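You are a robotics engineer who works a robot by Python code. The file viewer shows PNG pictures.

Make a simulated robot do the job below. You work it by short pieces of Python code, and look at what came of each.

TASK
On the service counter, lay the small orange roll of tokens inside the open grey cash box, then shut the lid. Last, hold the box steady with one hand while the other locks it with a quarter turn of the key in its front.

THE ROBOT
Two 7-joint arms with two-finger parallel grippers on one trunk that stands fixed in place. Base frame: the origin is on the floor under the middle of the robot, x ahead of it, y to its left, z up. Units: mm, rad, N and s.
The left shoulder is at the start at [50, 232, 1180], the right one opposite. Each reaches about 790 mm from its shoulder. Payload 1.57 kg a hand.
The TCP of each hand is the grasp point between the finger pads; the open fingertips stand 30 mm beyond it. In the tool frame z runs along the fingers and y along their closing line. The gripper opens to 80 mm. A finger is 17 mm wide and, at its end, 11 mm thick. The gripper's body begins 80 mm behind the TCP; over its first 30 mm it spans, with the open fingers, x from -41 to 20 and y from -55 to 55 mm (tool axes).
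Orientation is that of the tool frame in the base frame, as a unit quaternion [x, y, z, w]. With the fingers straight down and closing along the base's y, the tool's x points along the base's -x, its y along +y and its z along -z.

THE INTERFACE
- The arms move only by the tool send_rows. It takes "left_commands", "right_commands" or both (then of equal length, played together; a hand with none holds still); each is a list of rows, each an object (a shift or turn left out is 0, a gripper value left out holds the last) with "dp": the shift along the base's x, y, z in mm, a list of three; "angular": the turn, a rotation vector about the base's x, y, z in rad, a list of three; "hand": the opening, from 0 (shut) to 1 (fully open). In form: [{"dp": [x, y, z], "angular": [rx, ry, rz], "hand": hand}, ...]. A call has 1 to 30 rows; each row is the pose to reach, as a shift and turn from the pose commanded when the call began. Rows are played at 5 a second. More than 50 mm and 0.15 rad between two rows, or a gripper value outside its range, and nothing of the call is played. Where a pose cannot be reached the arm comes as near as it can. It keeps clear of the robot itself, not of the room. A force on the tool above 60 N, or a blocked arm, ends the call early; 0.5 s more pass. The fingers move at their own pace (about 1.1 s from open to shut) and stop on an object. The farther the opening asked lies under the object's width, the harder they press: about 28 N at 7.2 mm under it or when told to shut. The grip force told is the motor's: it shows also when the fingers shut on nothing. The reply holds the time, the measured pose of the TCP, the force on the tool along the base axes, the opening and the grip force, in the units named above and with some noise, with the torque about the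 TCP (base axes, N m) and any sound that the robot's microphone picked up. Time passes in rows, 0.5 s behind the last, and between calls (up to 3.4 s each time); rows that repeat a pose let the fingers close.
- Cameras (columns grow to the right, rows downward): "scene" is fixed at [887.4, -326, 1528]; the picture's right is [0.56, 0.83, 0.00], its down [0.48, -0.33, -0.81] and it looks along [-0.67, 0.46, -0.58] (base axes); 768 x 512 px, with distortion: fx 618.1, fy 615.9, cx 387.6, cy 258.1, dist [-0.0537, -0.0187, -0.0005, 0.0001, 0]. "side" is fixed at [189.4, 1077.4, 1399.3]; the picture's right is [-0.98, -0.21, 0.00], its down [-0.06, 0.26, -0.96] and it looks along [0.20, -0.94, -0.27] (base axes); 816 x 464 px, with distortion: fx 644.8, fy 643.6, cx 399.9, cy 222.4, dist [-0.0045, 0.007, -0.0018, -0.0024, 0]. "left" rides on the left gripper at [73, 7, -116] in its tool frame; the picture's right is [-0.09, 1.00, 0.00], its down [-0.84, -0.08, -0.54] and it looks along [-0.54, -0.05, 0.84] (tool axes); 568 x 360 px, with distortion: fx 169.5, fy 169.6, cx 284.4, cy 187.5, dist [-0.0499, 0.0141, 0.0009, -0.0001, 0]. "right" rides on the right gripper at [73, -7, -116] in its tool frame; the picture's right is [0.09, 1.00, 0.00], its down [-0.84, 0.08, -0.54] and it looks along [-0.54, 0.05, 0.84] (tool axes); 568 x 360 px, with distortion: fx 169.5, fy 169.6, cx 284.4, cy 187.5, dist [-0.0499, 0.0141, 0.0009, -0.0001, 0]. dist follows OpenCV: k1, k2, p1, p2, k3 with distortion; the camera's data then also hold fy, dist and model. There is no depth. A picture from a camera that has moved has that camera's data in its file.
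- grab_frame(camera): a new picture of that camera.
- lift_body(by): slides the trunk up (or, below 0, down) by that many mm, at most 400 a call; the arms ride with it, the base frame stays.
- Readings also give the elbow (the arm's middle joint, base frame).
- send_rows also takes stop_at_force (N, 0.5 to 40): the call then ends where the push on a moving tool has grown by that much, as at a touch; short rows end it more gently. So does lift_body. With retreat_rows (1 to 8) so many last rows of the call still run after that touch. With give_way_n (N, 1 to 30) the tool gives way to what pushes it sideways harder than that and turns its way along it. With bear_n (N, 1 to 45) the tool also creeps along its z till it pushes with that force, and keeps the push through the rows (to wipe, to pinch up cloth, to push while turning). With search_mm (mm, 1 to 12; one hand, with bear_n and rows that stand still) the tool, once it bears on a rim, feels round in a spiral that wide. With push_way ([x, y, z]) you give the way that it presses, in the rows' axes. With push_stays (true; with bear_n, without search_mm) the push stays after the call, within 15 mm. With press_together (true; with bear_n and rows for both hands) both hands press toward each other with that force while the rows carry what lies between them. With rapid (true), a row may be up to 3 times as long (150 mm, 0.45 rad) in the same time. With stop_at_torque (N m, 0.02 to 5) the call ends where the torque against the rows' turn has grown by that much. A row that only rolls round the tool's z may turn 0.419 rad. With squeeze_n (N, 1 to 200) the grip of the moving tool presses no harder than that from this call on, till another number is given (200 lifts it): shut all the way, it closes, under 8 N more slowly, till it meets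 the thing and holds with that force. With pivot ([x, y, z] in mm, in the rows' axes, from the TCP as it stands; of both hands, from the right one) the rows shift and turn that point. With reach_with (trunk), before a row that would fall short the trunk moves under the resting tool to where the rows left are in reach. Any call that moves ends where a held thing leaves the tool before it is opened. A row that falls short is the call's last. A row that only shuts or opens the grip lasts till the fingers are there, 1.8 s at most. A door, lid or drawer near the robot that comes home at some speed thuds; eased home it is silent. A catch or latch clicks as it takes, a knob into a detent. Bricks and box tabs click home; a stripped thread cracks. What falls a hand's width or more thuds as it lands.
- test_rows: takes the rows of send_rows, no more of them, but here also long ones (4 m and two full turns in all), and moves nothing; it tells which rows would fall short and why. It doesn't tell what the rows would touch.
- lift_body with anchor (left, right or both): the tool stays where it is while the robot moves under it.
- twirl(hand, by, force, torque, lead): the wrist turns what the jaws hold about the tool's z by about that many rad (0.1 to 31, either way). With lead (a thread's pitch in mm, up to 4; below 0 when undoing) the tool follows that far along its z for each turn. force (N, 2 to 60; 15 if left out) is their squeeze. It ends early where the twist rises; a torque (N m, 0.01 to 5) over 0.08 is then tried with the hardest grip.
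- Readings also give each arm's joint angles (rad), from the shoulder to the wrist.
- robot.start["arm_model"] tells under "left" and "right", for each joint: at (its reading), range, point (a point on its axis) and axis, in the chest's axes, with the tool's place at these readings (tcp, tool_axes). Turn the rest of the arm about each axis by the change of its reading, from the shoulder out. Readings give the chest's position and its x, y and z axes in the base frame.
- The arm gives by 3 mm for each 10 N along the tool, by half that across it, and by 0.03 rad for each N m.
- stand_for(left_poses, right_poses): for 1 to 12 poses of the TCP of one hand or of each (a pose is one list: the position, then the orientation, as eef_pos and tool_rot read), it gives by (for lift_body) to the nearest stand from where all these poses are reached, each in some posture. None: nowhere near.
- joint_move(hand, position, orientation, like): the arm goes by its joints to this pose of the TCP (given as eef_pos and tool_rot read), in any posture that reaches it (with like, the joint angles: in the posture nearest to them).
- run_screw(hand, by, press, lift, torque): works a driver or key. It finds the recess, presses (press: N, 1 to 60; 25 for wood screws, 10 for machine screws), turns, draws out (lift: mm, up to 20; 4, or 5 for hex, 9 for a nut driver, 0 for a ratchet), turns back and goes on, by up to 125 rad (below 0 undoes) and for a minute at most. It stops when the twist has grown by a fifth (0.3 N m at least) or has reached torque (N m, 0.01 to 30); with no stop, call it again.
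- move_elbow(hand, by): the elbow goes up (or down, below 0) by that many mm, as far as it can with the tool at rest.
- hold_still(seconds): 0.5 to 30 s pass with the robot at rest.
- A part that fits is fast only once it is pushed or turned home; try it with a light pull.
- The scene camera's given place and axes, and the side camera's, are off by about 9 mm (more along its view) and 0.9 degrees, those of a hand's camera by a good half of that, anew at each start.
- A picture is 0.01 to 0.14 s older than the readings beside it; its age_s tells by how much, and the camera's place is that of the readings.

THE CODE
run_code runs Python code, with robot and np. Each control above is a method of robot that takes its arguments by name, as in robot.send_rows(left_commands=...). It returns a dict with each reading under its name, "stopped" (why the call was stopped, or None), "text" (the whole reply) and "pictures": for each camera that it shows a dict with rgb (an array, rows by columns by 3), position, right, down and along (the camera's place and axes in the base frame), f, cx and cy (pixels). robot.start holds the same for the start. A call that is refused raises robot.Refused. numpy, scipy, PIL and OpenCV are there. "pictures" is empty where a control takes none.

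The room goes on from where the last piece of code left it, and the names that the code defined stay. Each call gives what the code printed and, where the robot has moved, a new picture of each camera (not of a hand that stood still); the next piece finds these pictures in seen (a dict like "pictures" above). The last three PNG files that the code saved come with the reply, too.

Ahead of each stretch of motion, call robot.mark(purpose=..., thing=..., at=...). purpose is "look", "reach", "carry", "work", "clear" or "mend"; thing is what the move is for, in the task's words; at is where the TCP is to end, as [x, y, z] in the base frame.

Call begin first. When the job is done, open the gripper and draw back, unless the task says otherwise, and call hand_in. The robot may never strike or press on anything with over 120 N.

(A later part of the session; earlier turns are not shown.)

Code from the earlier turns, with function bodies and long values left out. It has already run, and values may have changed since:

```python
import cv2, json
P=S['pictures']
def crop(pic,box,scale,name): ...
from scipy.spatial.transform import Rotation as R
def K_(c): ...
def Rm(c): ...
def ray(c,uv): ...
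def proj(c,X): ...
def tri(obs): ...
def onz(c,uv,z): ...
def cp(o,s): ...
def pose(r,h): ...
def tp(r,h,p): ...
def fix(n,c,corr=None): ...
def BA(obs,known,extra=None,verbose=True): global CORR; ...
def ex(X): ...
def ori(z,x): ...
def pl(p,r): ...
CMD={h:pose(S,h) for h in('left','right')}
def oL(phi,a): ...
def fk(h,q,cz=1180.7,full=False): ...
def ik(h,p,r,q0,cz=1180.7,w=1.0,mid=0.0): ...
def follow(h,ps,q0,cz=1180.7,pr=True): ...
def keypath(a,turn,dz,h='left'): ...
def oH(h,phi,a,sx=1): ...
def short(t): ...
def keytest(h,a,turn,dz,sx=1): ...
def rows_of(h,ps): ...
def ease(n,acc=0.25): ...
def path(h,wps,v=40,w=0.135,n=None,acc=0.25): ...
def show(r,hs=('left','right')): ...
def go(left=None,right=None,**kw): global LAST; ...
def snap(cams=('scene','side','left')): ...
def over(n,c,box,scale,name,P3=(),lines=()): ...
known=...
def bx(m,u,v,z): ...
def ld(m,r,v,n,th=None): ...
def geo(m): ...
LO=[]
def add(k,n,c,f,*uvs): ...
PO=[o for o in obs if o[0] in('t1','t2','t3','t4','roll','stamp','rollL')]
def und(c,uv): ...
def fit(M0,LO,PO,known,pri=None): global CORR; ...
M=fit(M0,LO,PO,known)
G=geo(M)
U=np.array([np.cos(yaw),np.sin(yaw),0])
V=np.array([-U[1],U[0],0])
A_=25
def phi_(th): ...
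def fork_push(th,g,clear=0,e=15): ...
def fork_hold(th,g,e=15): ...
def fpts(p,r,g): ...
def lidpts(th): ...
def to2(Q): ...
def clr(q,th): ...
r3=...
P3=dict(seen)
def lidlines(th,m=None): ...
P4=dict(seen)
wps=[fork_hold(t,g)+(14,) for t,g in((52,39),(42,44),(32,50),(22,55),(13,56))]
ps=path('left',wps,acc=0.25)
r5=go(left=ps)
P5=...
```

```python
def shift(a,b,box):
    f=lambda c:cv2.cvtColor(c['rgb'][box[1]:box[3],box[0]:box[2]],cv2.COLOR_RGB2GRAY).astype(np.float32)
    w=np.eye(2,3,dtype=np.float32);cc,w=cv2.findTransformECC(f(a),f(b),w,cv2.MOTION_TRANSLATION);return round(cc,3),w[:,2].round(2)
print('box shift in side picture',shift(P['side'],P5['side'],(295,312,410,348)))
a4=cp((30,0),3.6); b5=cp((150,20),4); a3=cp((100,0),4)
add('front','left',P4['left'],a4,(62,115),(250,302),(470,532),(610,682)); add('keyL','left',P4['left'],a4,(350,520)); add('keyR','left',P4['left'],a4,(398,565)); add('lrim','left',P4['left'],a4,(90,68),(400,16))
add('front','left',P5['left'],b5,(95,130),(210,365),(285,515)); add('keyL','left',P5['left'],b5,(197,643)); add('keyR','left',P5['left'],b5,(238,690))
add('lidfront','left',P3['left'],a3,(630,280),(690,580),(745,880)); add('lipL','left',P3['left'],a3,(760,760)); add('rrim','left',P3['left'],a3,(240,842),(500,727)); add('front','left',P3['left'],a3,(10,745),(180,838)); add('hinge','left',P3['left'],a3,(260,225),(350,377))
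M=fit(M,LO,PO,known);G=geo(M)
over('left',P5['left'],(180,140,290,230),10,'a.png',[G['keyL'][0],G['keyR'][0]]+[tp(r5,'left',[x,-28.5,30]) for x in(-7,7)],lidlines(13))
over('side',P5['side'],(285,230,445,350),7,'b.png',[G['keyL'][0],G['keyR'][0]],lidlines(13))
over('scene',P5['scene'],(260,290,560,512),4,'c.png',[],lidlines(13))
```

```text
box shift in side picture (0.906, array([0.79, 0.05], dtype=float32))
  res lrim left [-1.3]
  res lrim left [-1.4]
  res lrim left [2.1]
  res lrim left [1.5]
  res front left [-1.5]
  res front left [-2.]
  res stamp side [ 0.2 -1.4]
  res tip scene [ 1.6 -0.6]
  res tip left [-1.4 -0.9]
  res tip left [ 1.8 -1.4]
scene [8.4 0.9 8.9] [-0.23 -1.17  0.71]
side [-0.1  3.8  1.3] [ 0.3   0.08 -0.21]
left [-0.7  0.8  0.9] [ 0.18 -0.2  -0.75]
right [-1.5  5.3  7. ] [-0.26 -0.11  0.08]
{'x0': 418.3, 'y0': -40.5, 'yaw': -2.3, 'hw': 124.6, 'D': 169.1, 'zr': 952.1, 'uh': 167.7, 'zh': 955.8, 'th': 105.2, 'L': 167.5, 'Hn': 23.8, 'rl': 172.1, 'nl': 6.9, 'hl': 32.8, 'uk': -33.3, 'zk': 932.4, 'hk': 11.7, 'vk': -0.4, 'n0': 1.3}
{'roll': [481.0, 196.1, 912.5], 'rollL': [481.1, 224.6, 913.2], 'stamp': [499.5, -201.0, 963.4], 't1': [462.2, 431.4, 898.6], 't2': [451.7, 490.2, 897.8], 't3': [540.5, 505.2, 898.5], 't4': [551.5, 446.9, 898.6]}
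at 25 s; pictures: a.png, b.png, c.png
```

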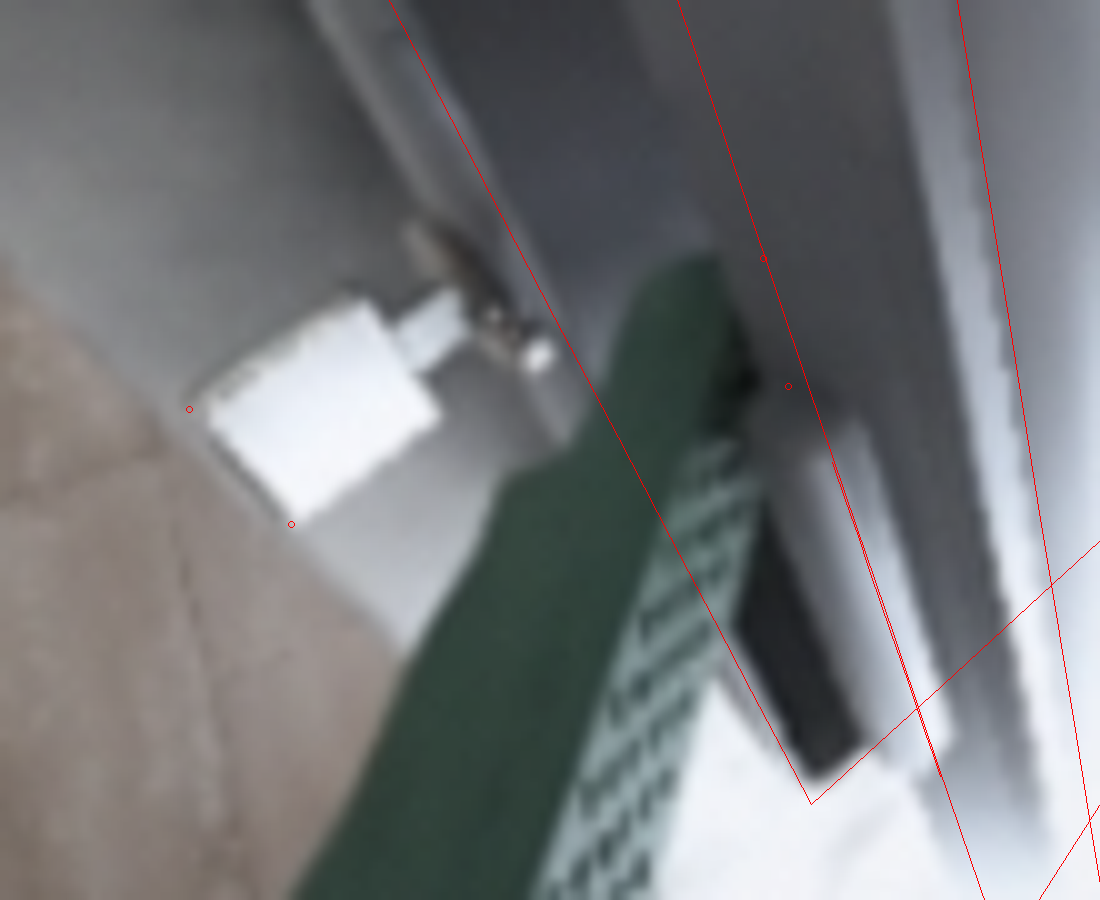

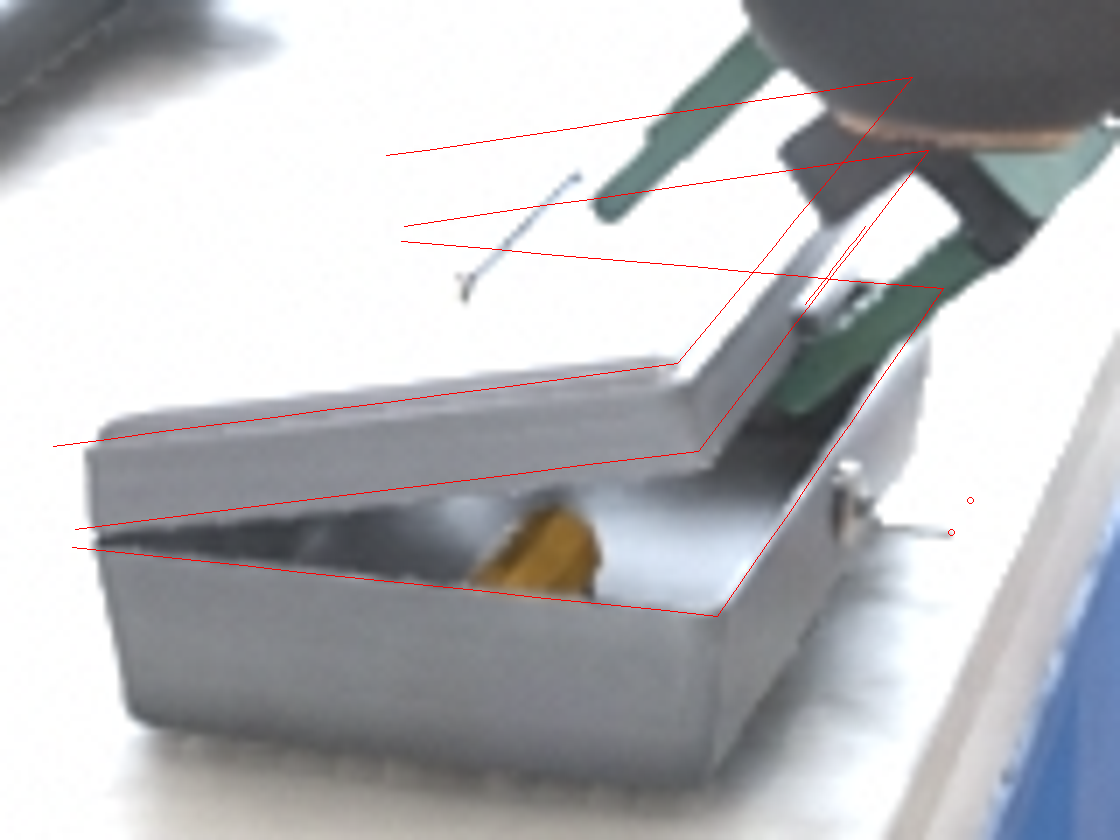

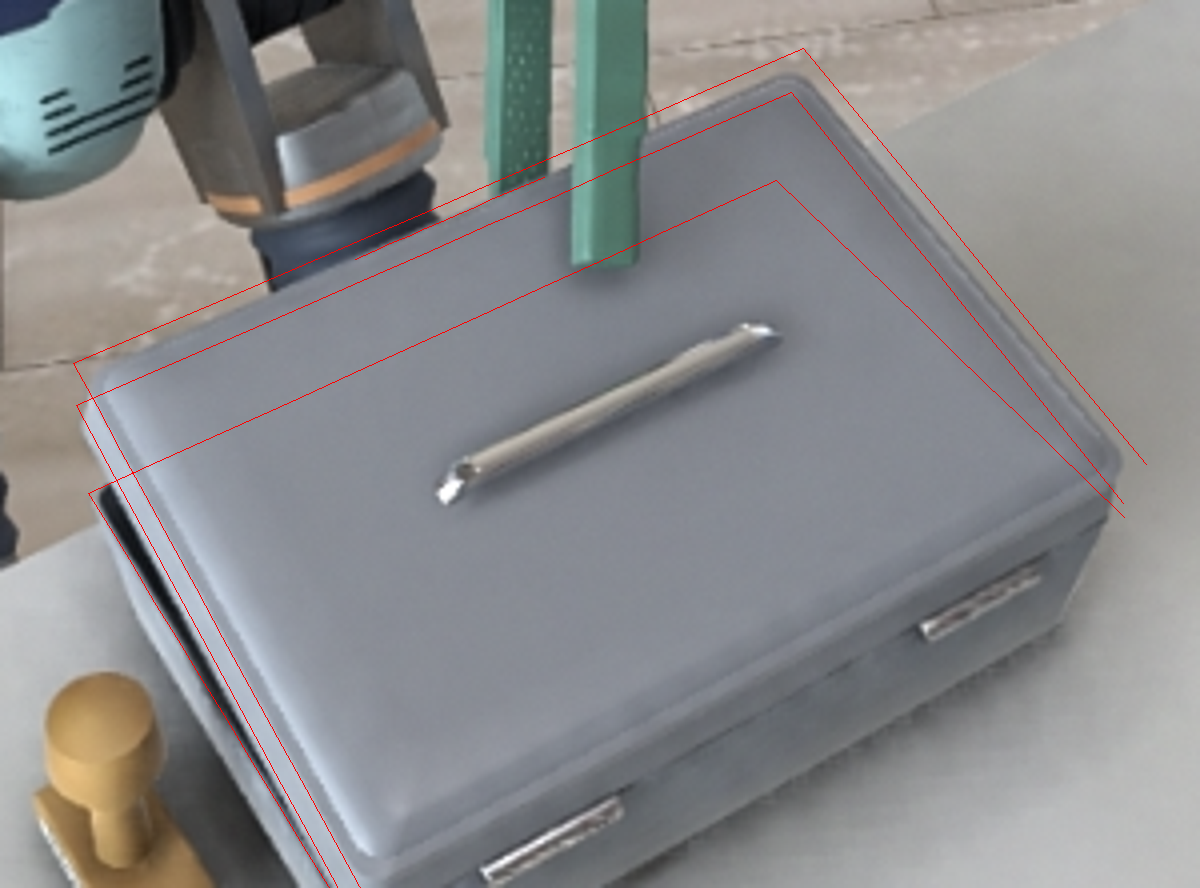

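```python
def inbox(p):
    d=np.array(p)-[M['x0'],M['y0'],M['zr']];return np.array([d@U,d@V,d[2]]).round(1)
print(inbox(tp(r5,'left',[7,-28.5,30])),inbox(CMD['left'][0]+CMD['left'][1].apply([7,-28.5,30])))
def apex(u,z,ph,g=56,v=26,a=A_):
    r=oL(ph,a);return bx(M,u,v,M['zr']+z)-r.apply([7,-(g+1)/2,30]),r,g/80
wps=[apex(12,16,45)+(4.5,),apex(5.5,10,44)+(3.5,),apex(0,4.5,43)+(3,),apex(-3.5,-0.5,42)+(2.5,),apex(-8,-5,41)+(3,)]
ps=path('left',wps,acc=0.1);print(len(ps))
r6=go(left=ps,stop_at_force=8)
print(inbox(tp(r6,'left',[7,-28.5,30])))
P6,_=snap()
over('left',P6['left'],(150,20,420,270),4,'a.png',[G['keyL'][0],G['keyR'][0]])
over('side',P6['side'],(285,230,445,350),7,'b.png',[G['keyL'][0],G['keyR'][0]])
```

```text
[14.6 24.9 21.7] [14.9 26.8 22.8]
15
t 27.6 stopped stopped in row 9 (left hand): the force on the tool changed by as much as was asked; the commanded pose now lies on the row's line, as far along as the tool got chest [-0.7, -1.3, 1181.5]
left [ 425.    -8.5 1002.6] err [0. 0. 0.] [0. 0. 0.] F [0.6, -0.8, -0.6] T [0.01, -0.05, 0.05] gap 56.7 grip 0.1 q [1.642, 0.524, -1.836, 2.258, 0.536, -1.096, 0.283]
  > left joints allow a turn about the tool's z of: [4.363, -4.014]
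  > stopped in row 9 (left hand): the force on the tool changed by as much as was asked; the commanded pose now lies on the row's line, as far along as the tool got
[ 8.1 25.7  9.1]
at 28 s; pictures: scene, left, side, a.png, b.png
```

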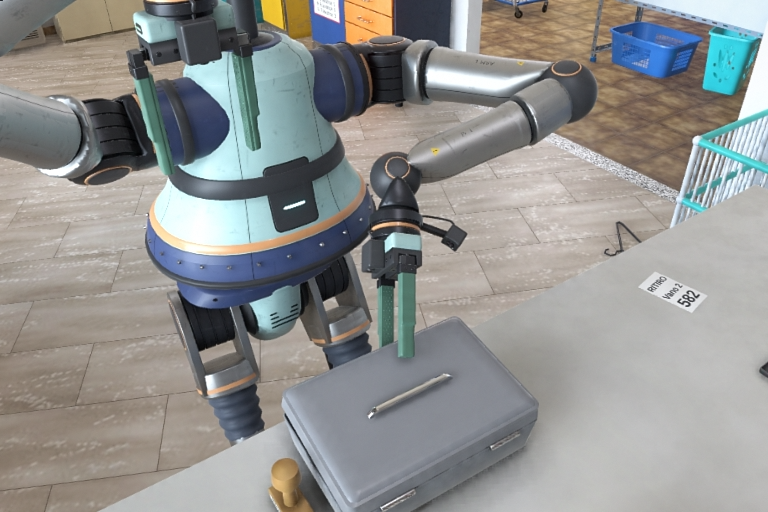

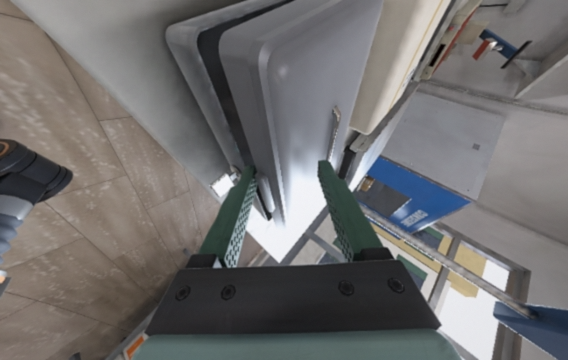

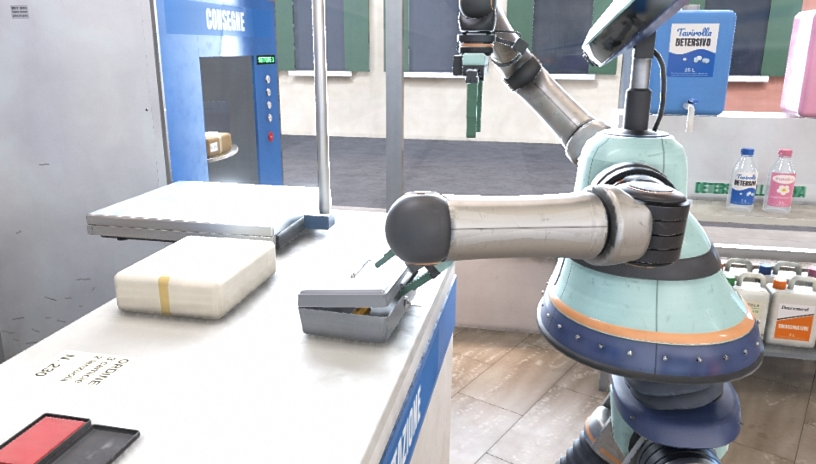

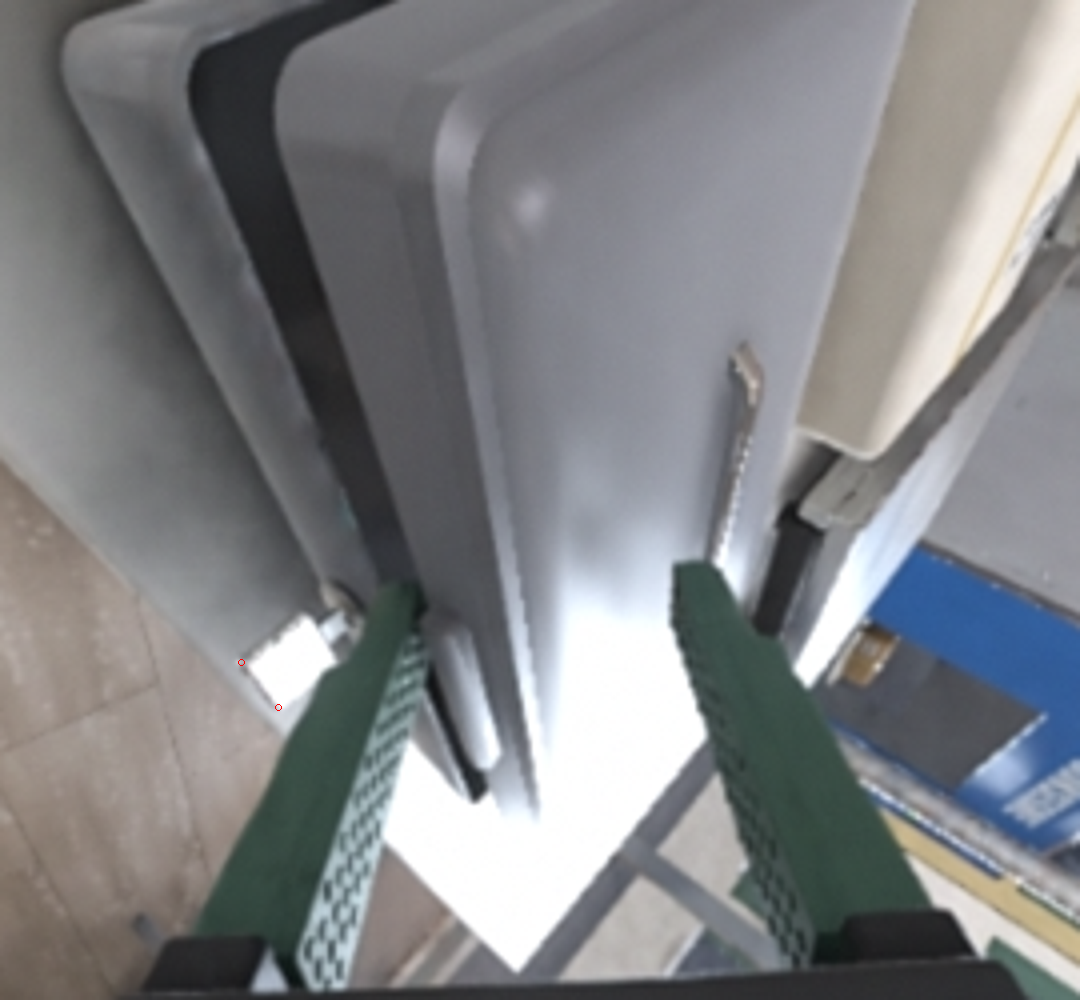

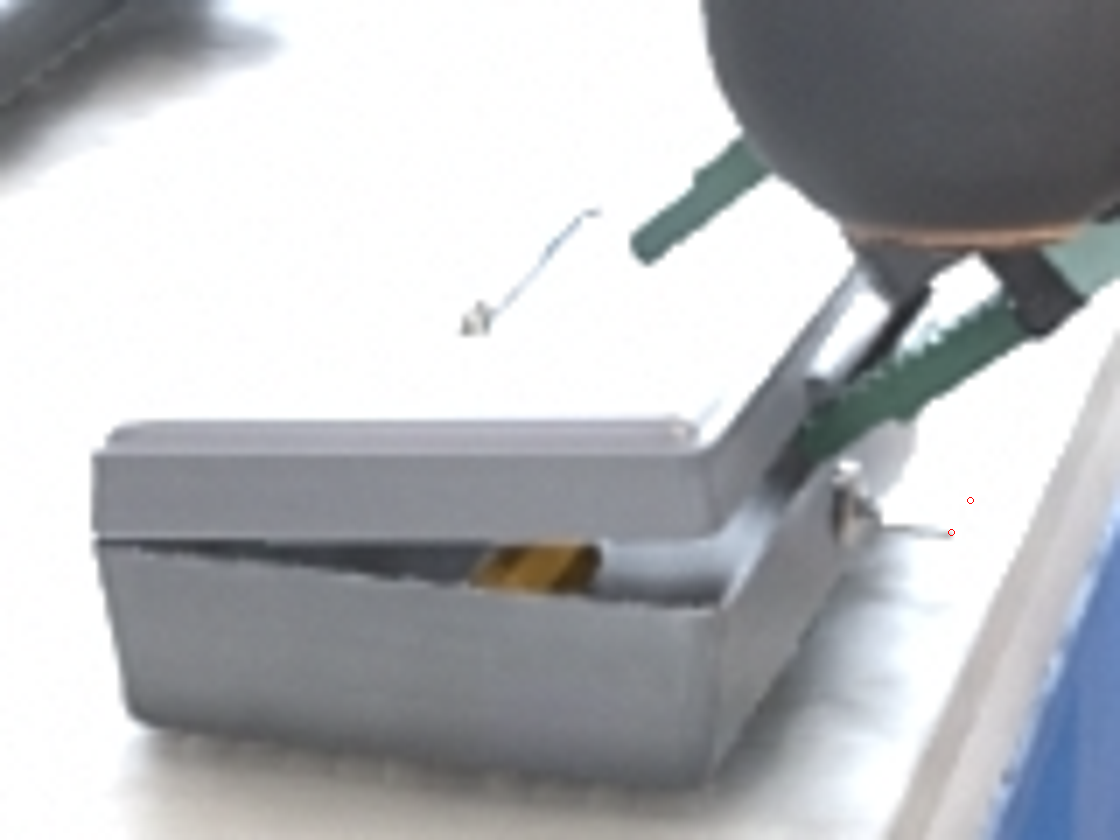

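```python
pm=pose(r6,'left')[0]
for i in range(5,10):
    a,b=ps[i-1][0],ps[i][0];t=(pm-a)@(b-a)/((b-a)@(b-a));print(i+1,round(t,2),inbox(b+ps[i][1].apply([7,-28.5,30])))
a,b=ps[7][0],ps[8][0];t=(pm-a)@(b-a)/((b-a)@(b-a))
CMD['left']=(a+t*(b-a),ps[7][1]);print(inbox(CMD['left'][0]+CMD['left'][1].apply([7,-28.5,30])))
wps=[apex(0.5,9.7,43.5)+(3,),apex(-3,5.5,43)+(2.5,),apex(-5,0,42.5)+(2.5,),apex(-9,-5,42)+(3,)]
ps=path('left',wps,acc=0.1);print(len(ps))
r7=go(left=ps,stop_at_force=8)
print(inbox(tp(r7,'left',[7,-28.5,30])))
P7,_=snap()
over('left',P7['left'],(150,20,420,270),4,'a.png',[G['keyL'][0],G['keyR'][0]])
over('side',P7['side'],(285,230,445,350),7,'b.png',[G['keyL'][0],G['keyR'][0]])
```

```text
6 0.4 [ 4.8 26.   9.4]
7 -0.61 [ 3.  26.   7.6]
8 -1.68 [ 1.2 26.   5.9]
9 -2.83 [-0.3 26.   4.2]
10 -4.12 [-1.5 26.   2.5]
[ 6.1 26.  10.8]
11
t 30.1 stopped None chest [-0.8, -1.3, 1181.6]
left [407.7  -8.5 988.1] err [ 0.4 -0.8 -0.3] [ 0.1  0.4 -0.1] F [0.1, 0.5, 0.3] T [-0.02, -0.01, 0.03] gap 56.6 grip 0.1 q [1.593, 0.513, -1.859, 2.3, 0.456, -1.143, 0.316]
  > left joints allow a turn about the tool's z of: [4.363, -3.84]
  > heard: click
[-8.9 25.3 -5.4]
at 30 s; pictures: scene, left, side, a.png, b.png
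```

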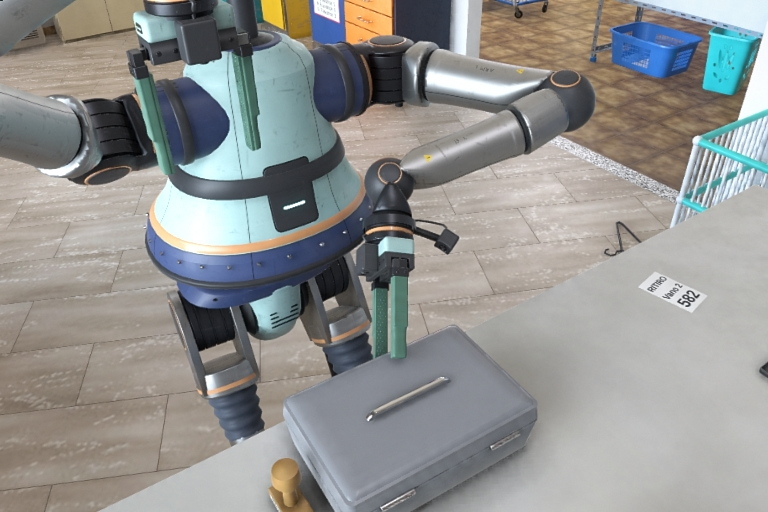

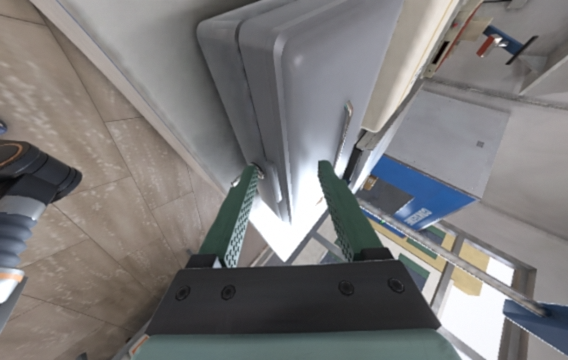

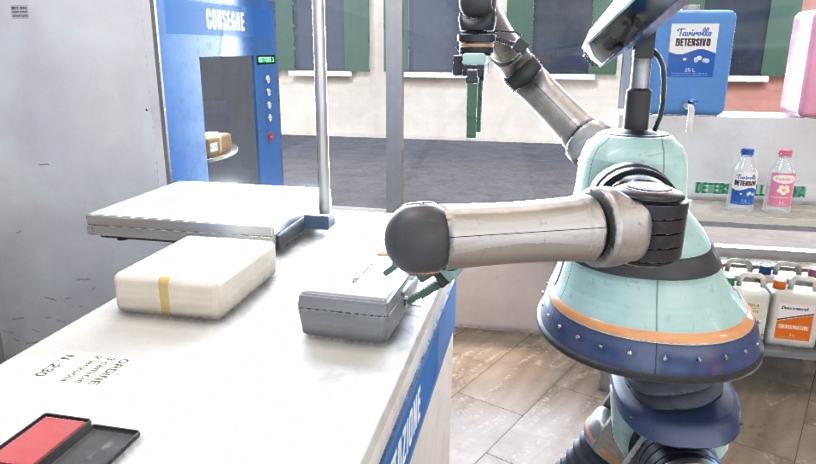

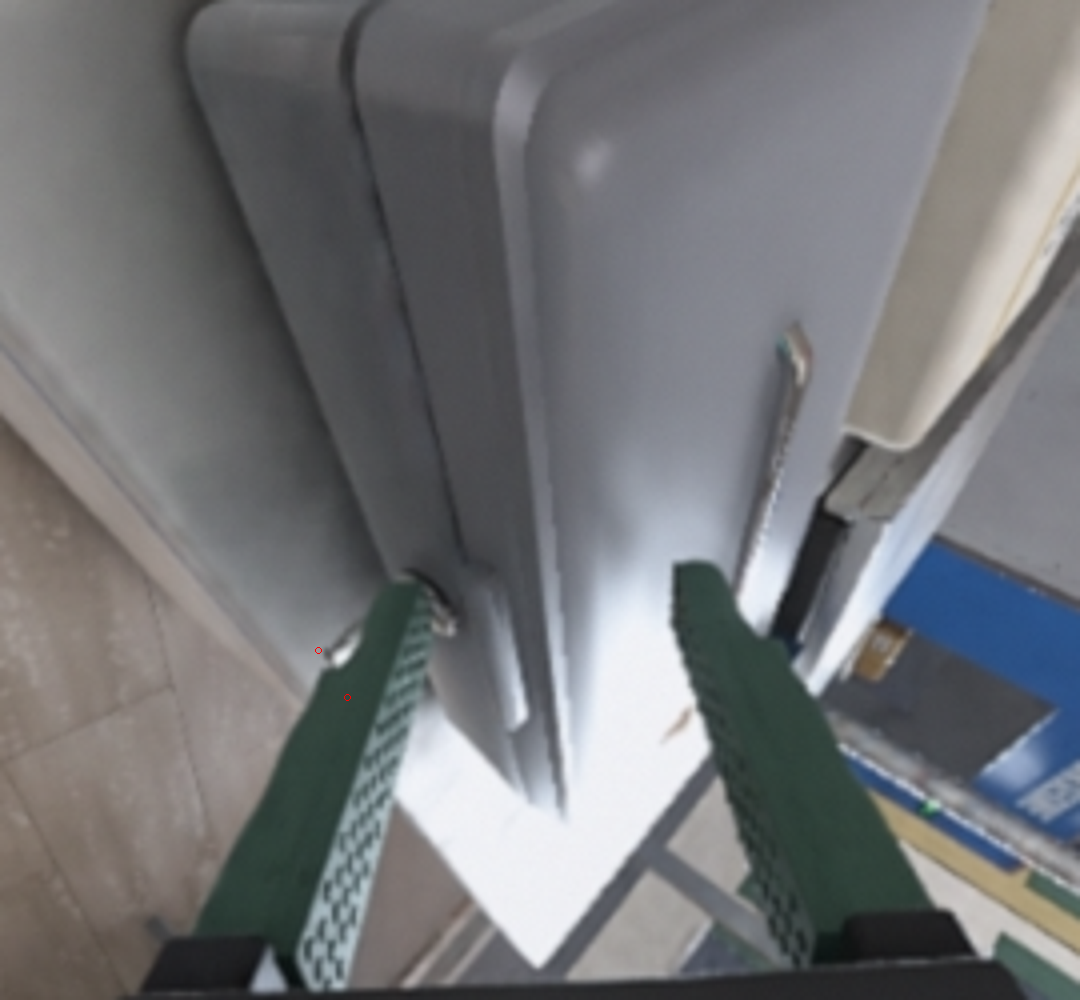

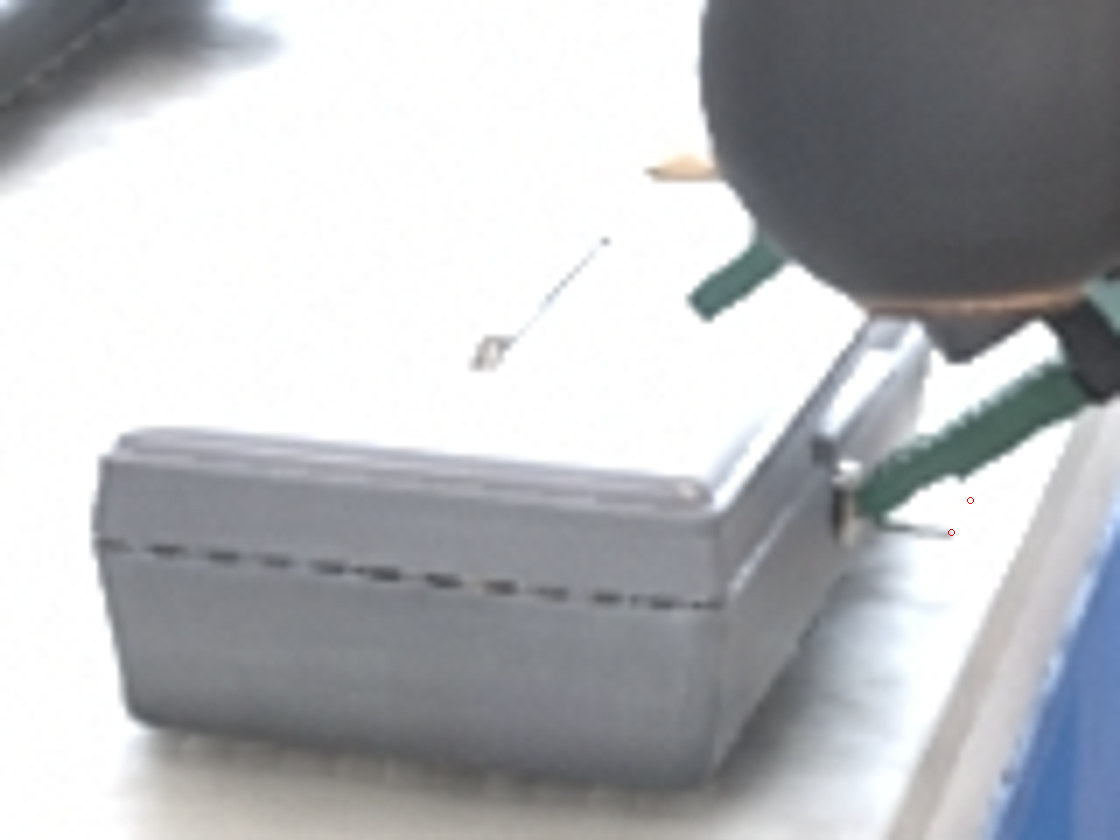

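```python
s7=cp((285,230),7); k5=cp((180,140),10)
print('handle foot',tri([(fix('left',P7['left']),b5(793,330)),(fix('side',P7['side']),s7(478,366)),(fix('scene',P7['scene']),np.array([448.5,380.5]))]))
c5=fix('left',P5['left'])
print('bow',[inbox(onz(c5,k5(*uv),933)) for uv in((205,415),(297,523),(443,415),(366,298),(455,290),(472,328))])
AK=38
kc=bx(M,-22.5,M['vk'],931.8); rk=oL(0,AK)
def tipp(u,v,z,r,g): return bx(M,u,v,z)-r.apply([0,0,30]),r,g/80
grasp=(kc-rk.apply([0,0,21]),rk,18/80); pre=(kc-rk.apply([0,0,52])+V*4,rk,18/80)
print(inbox(tp(r7,'left',[0,0,30])),inbox(pre[0]+rk.apply([0,0,30])))
wl=[tipp(-18,32,966,oL(27,29),50)+(14,),tipp(-36,40,945,oL(10,35),26)+(14,),tipp(-41,30,933,oL(2,37.5),18)+(10,),pre+(8,)]
rR=R.from_rotvec([0,0,np.radians(55)])*R.from_quat([0,1,0,0])
pR=bx(M,48,-58,1019)
wr=[(pR+[-22,-12,85],rR,0.3,36),(pR,rR,0.3,22)]
n=max(len(path('left',wl)),len(path('right',wr)))
pl_,pr_=path('left',wl,n=n),path('right',wr,n=n);print(n,len(pl_),len(pr_))
def dbox(Q,lo,hi):
    B=np.c_[(Q-[M['x0'],M['y0'],0])@U,(Q-[M['x0'],M['y0'],0])@V,Q[:,2]]
    return round(float(np.linalg.norm(np.maximum(0,np.maximum(np.array(lo)-B,B-np.array(hi))),axis=1).min()),1)
def cl3(q,g=None):
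    Q=fpts(q[0],q[1],g or q[2]*80)
    return dict(box=dbox(Q,[0,-125,900],[170,125,981]),lip=dbox(Q,[-8.5,-35,953],[0,35,962]),key=dbox(Q,[-34,-12,930],[0,12,934]),lock=dbox(Q,[-4,-11,921],[0,11,943]),counter=dbox(Q,[-42,-900,0],[600,900,901]))
for i,q in enumerate(pl_+[grasp]): print(cl3(q),min(cl3(q,pl_[max(0,i-2)][2]*80).values()))
tt=[grasp]
for t in (25,50,75,98):
    r=R.from_rotvec(U*np.radians(t))*rk; tt.append((kc-r.apply([0,0,21]),r))
print(robot.test_rows(left_commands=rows_of('left',pl_+tt),right_commands=rows_of('right',pr_+[pr_[-1]]*5))['text'])
```

```text
handle foot (array([506.2,   8.3, 983.8]), [[-1.0, -0.3], [-0.4, -0.4], [-0.3, -0.3]])
bow [array([-32.6,   9.9, -19.1]), array([-32.7, -11.8, -19.1]), array([-12.3, -12. , -19.1]), array([-12.3,  10.1, -19.1]), array([ -3.7,   3.4, -19.1]), array([ -4.1,  -3.1, -19.1])]
[ 8.1 18.9 17.6] [-39.8  17.1 -20.3]
18 18 18
{'box': 8.1, 'lip': 5.3, 'key': 9.5, 'lock': 14.1, 'counter': 37.7} 5.3
{'box': 8.6, 'lip': 7.1, 'key': 9.2, 'lock': 16.3, 'counter': 37.2} 7.2
{'box': 9.0, 'lip': 9.8, 'key': 9.0, 'lock': 19.7, 'counter': 36.3} 8.8
{'box': 8.5, 'lip': 13.6, 'key': 9.5, 'lock': 24.1, 'counter': 34.7} 9.0
{'box': 7.2, 'lip': 17.6, 'key': 11.0, 'lock': 28.6, 'counter': 32.8} 8.5
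{'box': 6.3, 'lip': 21.3, 'key': 13.5, 'lock': 32.5, 'counter': 30.9} 7.5
{'box': 10.5, 'lip': 21.1, 'key': 16.6, 'lock': 36.0, 'counter': 28.6} 9.9
{'box': 14.4, 'lip': 18.1, 'key': 19.6, 'lock': 39.3, 'counter': 25.9} 15.1
{'box': 20.5, 'lip': 19.1, 'key': 21.4, 'lock': 42.3, 'counter': 23.1} 16.8
{'box': 25.8, 'lip': 22.4, 'key': 22.7, 'lock': 43.8, 'counter': 20.4} 14.4
{'box': 29.5, 'lip': 23.7, 'key': 22.5, 'lock': 43.9, 'counter': 17.6} 13.1
{'box': 32.7, 'lip': 25.4, 'key': 20.7, 'lock': 43.6, 'counter': 14.7} 11.3
{'box': 34.8, 'lip': 26.5, 'key': 18.8, 'lock': 41.7, 'counter': 12.4} 9.7
{'box': 35.3, 'lip': 26.8, 'key': 16.7, 'lock': 39.5, 'counter': 11.5} 10.3
{'box': 35.4, 'lip': 26.9, 'key': 14.9, 'lock': 37.2, 'counter': 11.1} 10.9
{'box': 35.2, 'lip': 26.7, 'key': 13.7, 'lock': 35.2, 'counter': 10.9} 10.9
{'box': 34.8, 'lip': 26.4, 'key': 13.2, 'lock': 33.9, 'counter': 10.8} 10.8
{'box': 34.6, 'lip': 26.1, 'key': 13.0, 'lock': 33.2, 'counter': 10.8} 10.8
{'box': 10.2, 'lip': 2.1, 'key': 6.8, 'lock': 6.2, 'counter': 6.8} 2.1
every row is in reach
at 30 s; pictures: scene, side
```

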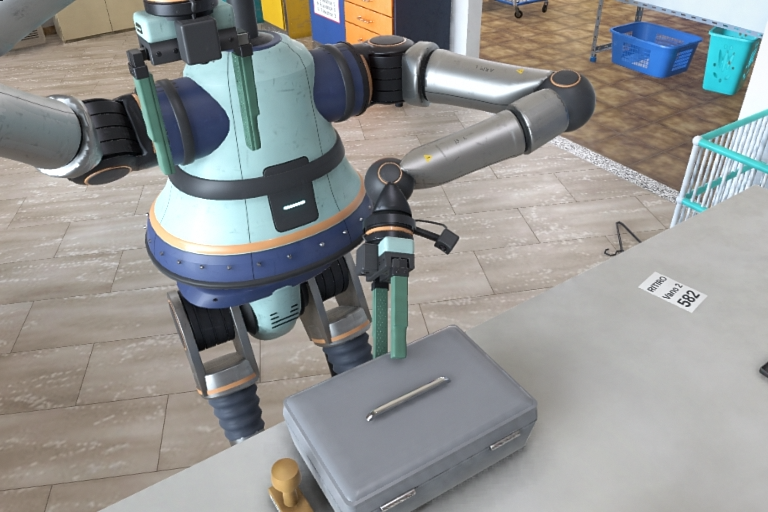

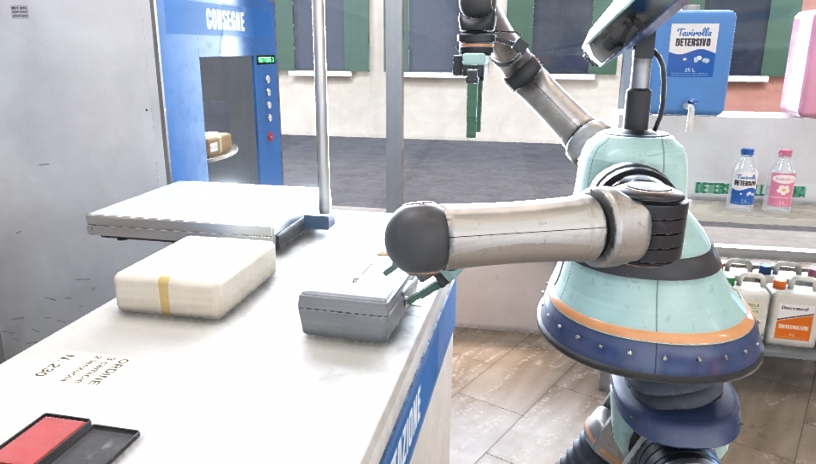

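```python
pre=(kc-rk.apply([0,0,51])+V*2,rk,16/80)
wl=[tipp(-19,32,969,oL(27,29),50)+(14,),tipp(-37,38,946,oL(10,35),25)+(14,),tipp(-41,28,933.5,oL(2,37.5),16)+(11,),pre+(9,)]
pR=bx(M,48,-58,1021)
wr=[(pR+[-22,-12,85],rR,0.3,36),(pR,rR,0.3,20)]
n=max(len(path('left',wl)),len(path('right',wr)))
pl_,pr_=path('left',wl,n=n),path('right',wr,n=n);print(n,[min(cl3(q).values()) for q in pl_])
robot.mark(purpose='reach',thing='cash box lid (right hand) and key (left hand)',at=[float(x) for x in pR.round()])
r8=go(left=pl_,right=pr_)
P8,_=snap(('scene','side','left','right'))
over('left',P8['left'],(210,110,370,260),7,'a.png',[G['keyL'][0],G['keyR'][0]]+[tp(r8,'left',[x,y*r8['left_finger_gap']/2,30]) for x in(-7,7) for y in(-1,1)])
over('side',P8['side'],(330,240,470,350),8,'b.png',[G['keyL'][0],G['keyR'][0]])
```

```text
18 [5.2, 6.9, 9.4, 10.1, 9.5, 9.3, 11.7, 15.9, 19.4, 21.2, 20.0, 16.9, 14.3, 12.9, 12.2, 11.9, 11.8, 10.9]
t 34.0 stopped None chest [-0.8, -1.3, 1181.3]
left [356.7  -5.2 931. ] err [-0.3 -0.2 -0.8] [ 0.1 -0.   0.1] F [-0.3, -0.1, 0.7] T [0.03, 0.0, 0.03] gap 16.7 grip 0.1 q [1.091, 0.572, -2.18, 2.166, -1.03, -1.236, 0.407]
right [ 465.4 -100.1 1020.9] err [ 1.4  0.3 -0.1] [-0.2  0.  -0.1] F [-0.1, 0.6, -0.5] T [0.0, -0.01, -0.03] gap 23.5 grip 0.0 q [1.792, 0.457, -1.709, 1.569, -1.375, 1.538, -3.007]
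  > left joints allow a turn about the tool's z of: [3.665, -2.793]
  > right joints allow a turn about the tool's z of: [6.283, 0.0]
at 34 s; pictures: scene, right, left, side, a.png, b.png
```

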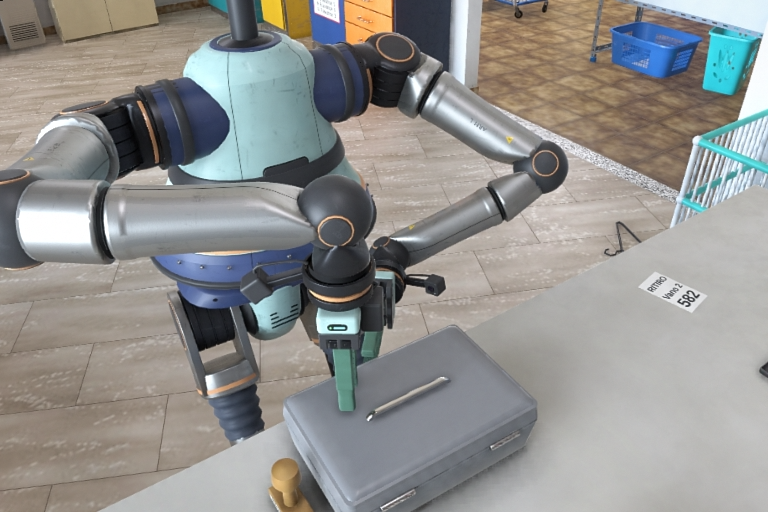

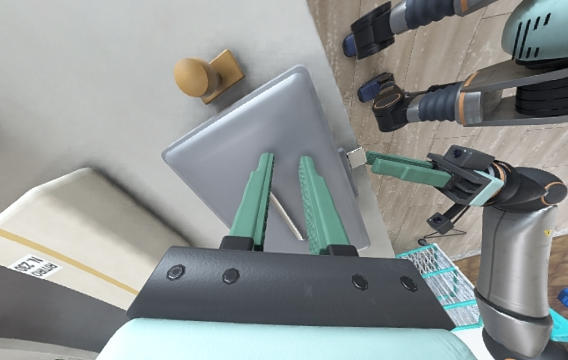

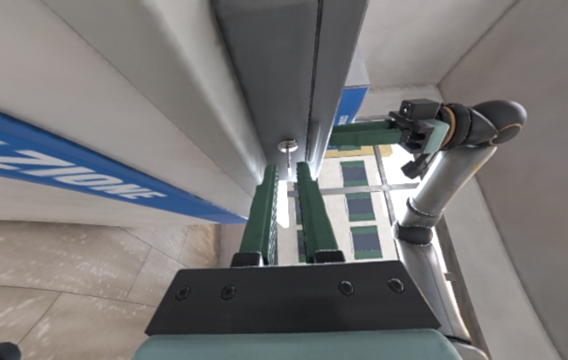

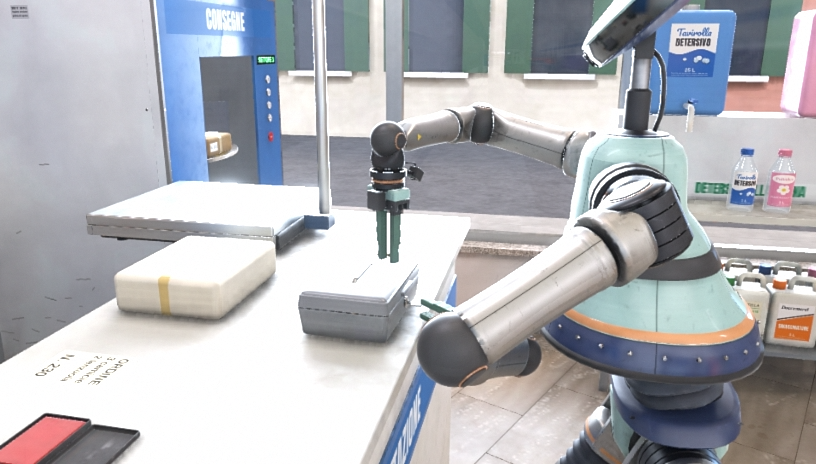

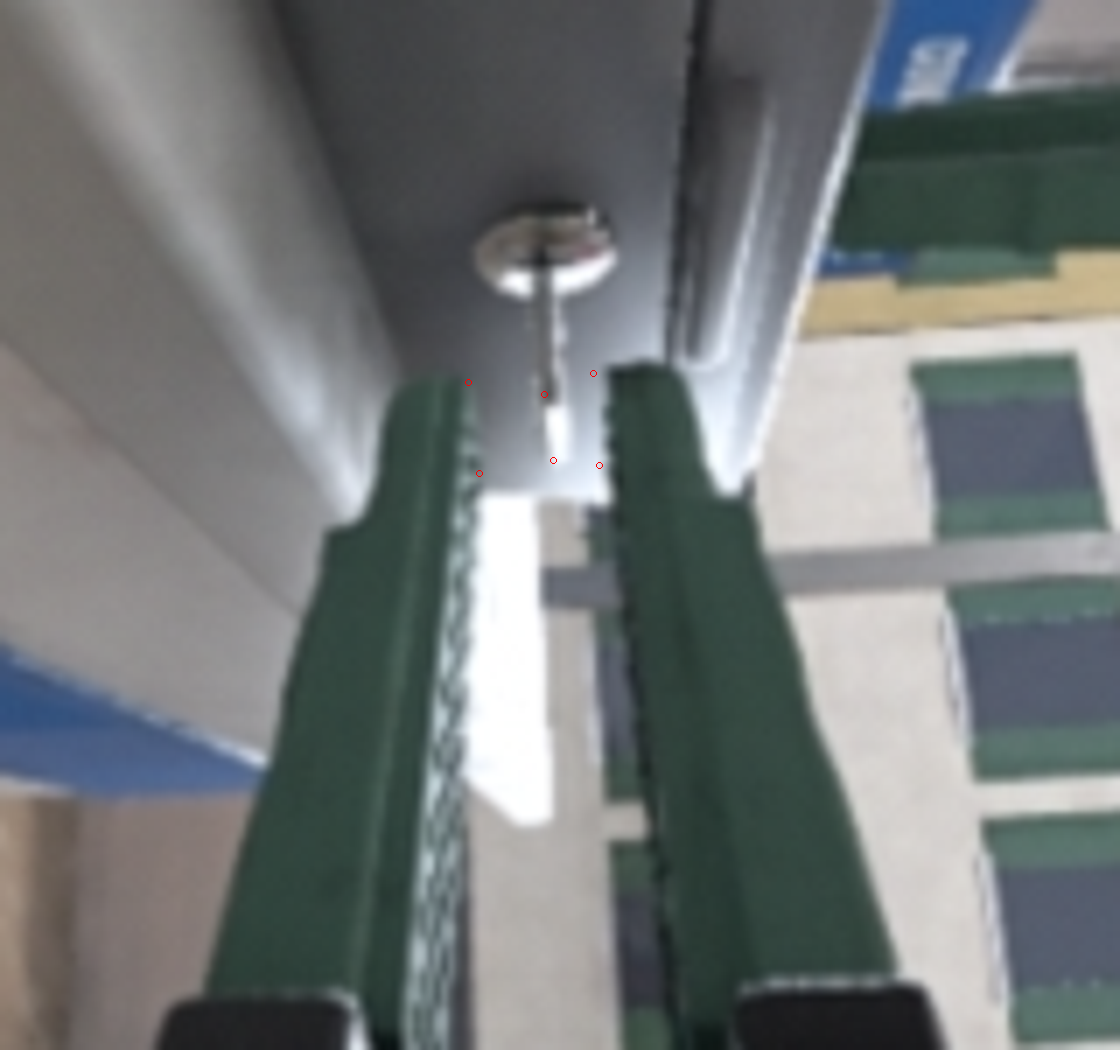

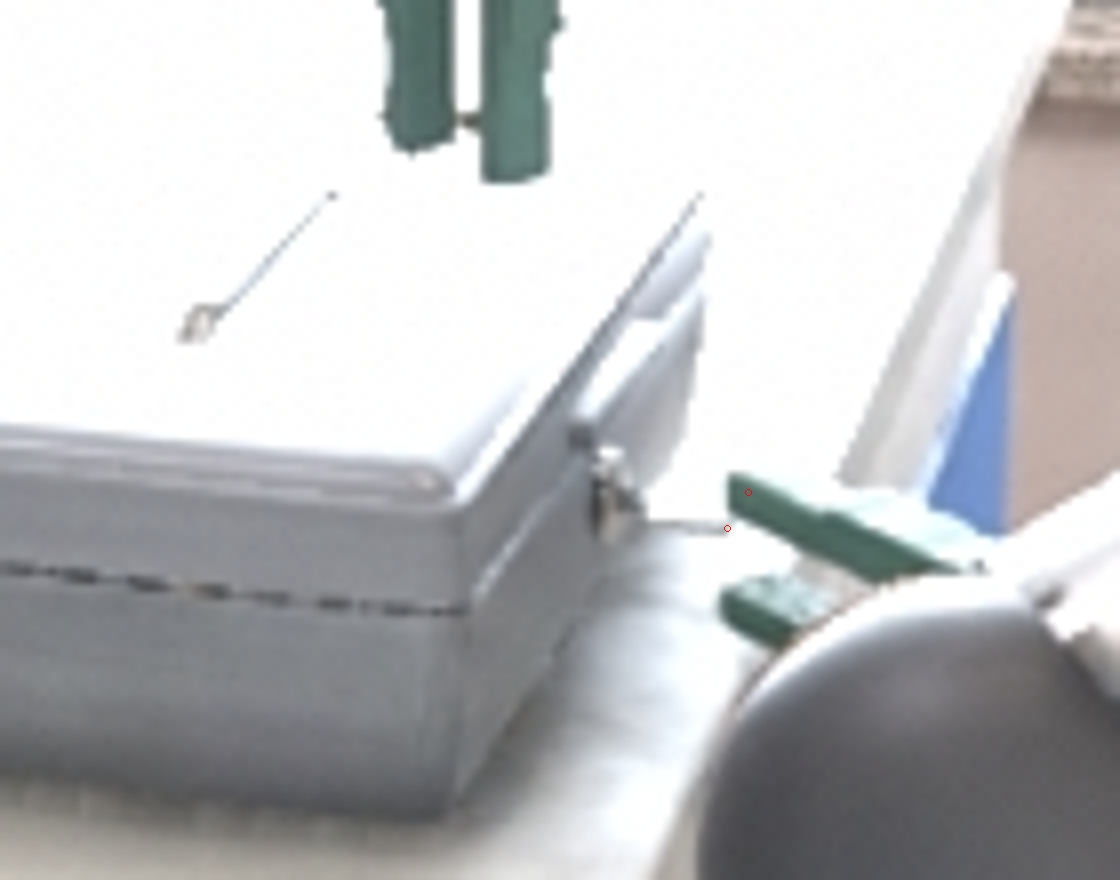

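```python
rR2=R.from_rotvec([0,0,np.radians(47)])*R.from_quat([0,1,0,0])
robot.mark(purpose='work',thing='cash box (hold it steady)',at=[float(x) for x in (pR-[0,0,10]).round()])
r=go(right=[(pR-[0,0,2],R.from_rotvec([0,0,np.radians(50)])*R.from_quat([0,1,0,0])),(pR-[0,0,5],rR2)],stop_at_force=6)
r9=go(right=[CMD['right']]*2,bear_n=15,push_stays=True)
P9,_=snap(('scene','side','left','right'))
over('right',P9['right'],(325,125,425,195),11,'a.png',[G['keyL'][0],G['keyR'][0]]+[tp(r9,'left',[x,y,30]) for x in(-7,7) for y in(-8.3,19)])
over('left',P9['left'],(255,125,325,190),15,'b.png',[G['keyL'][0],G['keyR'][0],bx(M,-3,M['vk'],M['zk'])])
```

```text
t 34.8 stopped None chest [-0.8, -1.3, 1181.3]
right [ 465.2 -101.3 1016.7] err [ 1.2 -0.9  0.7] [-0.3  0.1  0.1] F [0.8, 0.0, 0.4] T [0.0, -0.05, 0.02] gap 23.5 grip 0.0 q [1.787, 0.457, -1.717, 1.573, -1.379, 1.525, -2.869]
  > right joints allow a turn about the tool's z of: [6.109, 0.0]
t 35.5 stopped None chest [-1.4, 0.4, 1181.0]
right [ 464.3 -100.9 1012. ] err [ 0.3 -0.5 -4. ] [-0.1 -0.3  0.1] F [-0.7, -2.2, 16.9] T [0.07, 0.21, 0.02] gap 23.1 grip 0.0 q [1.777, 0.461, -1.719, 1.574, -1.389, 1.517, -2.869]
  > right joints allow a turn about the tool's z of: [6.109, 0.0]
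at 36 s; pictures: scene, right, side, a.png, b.png
```

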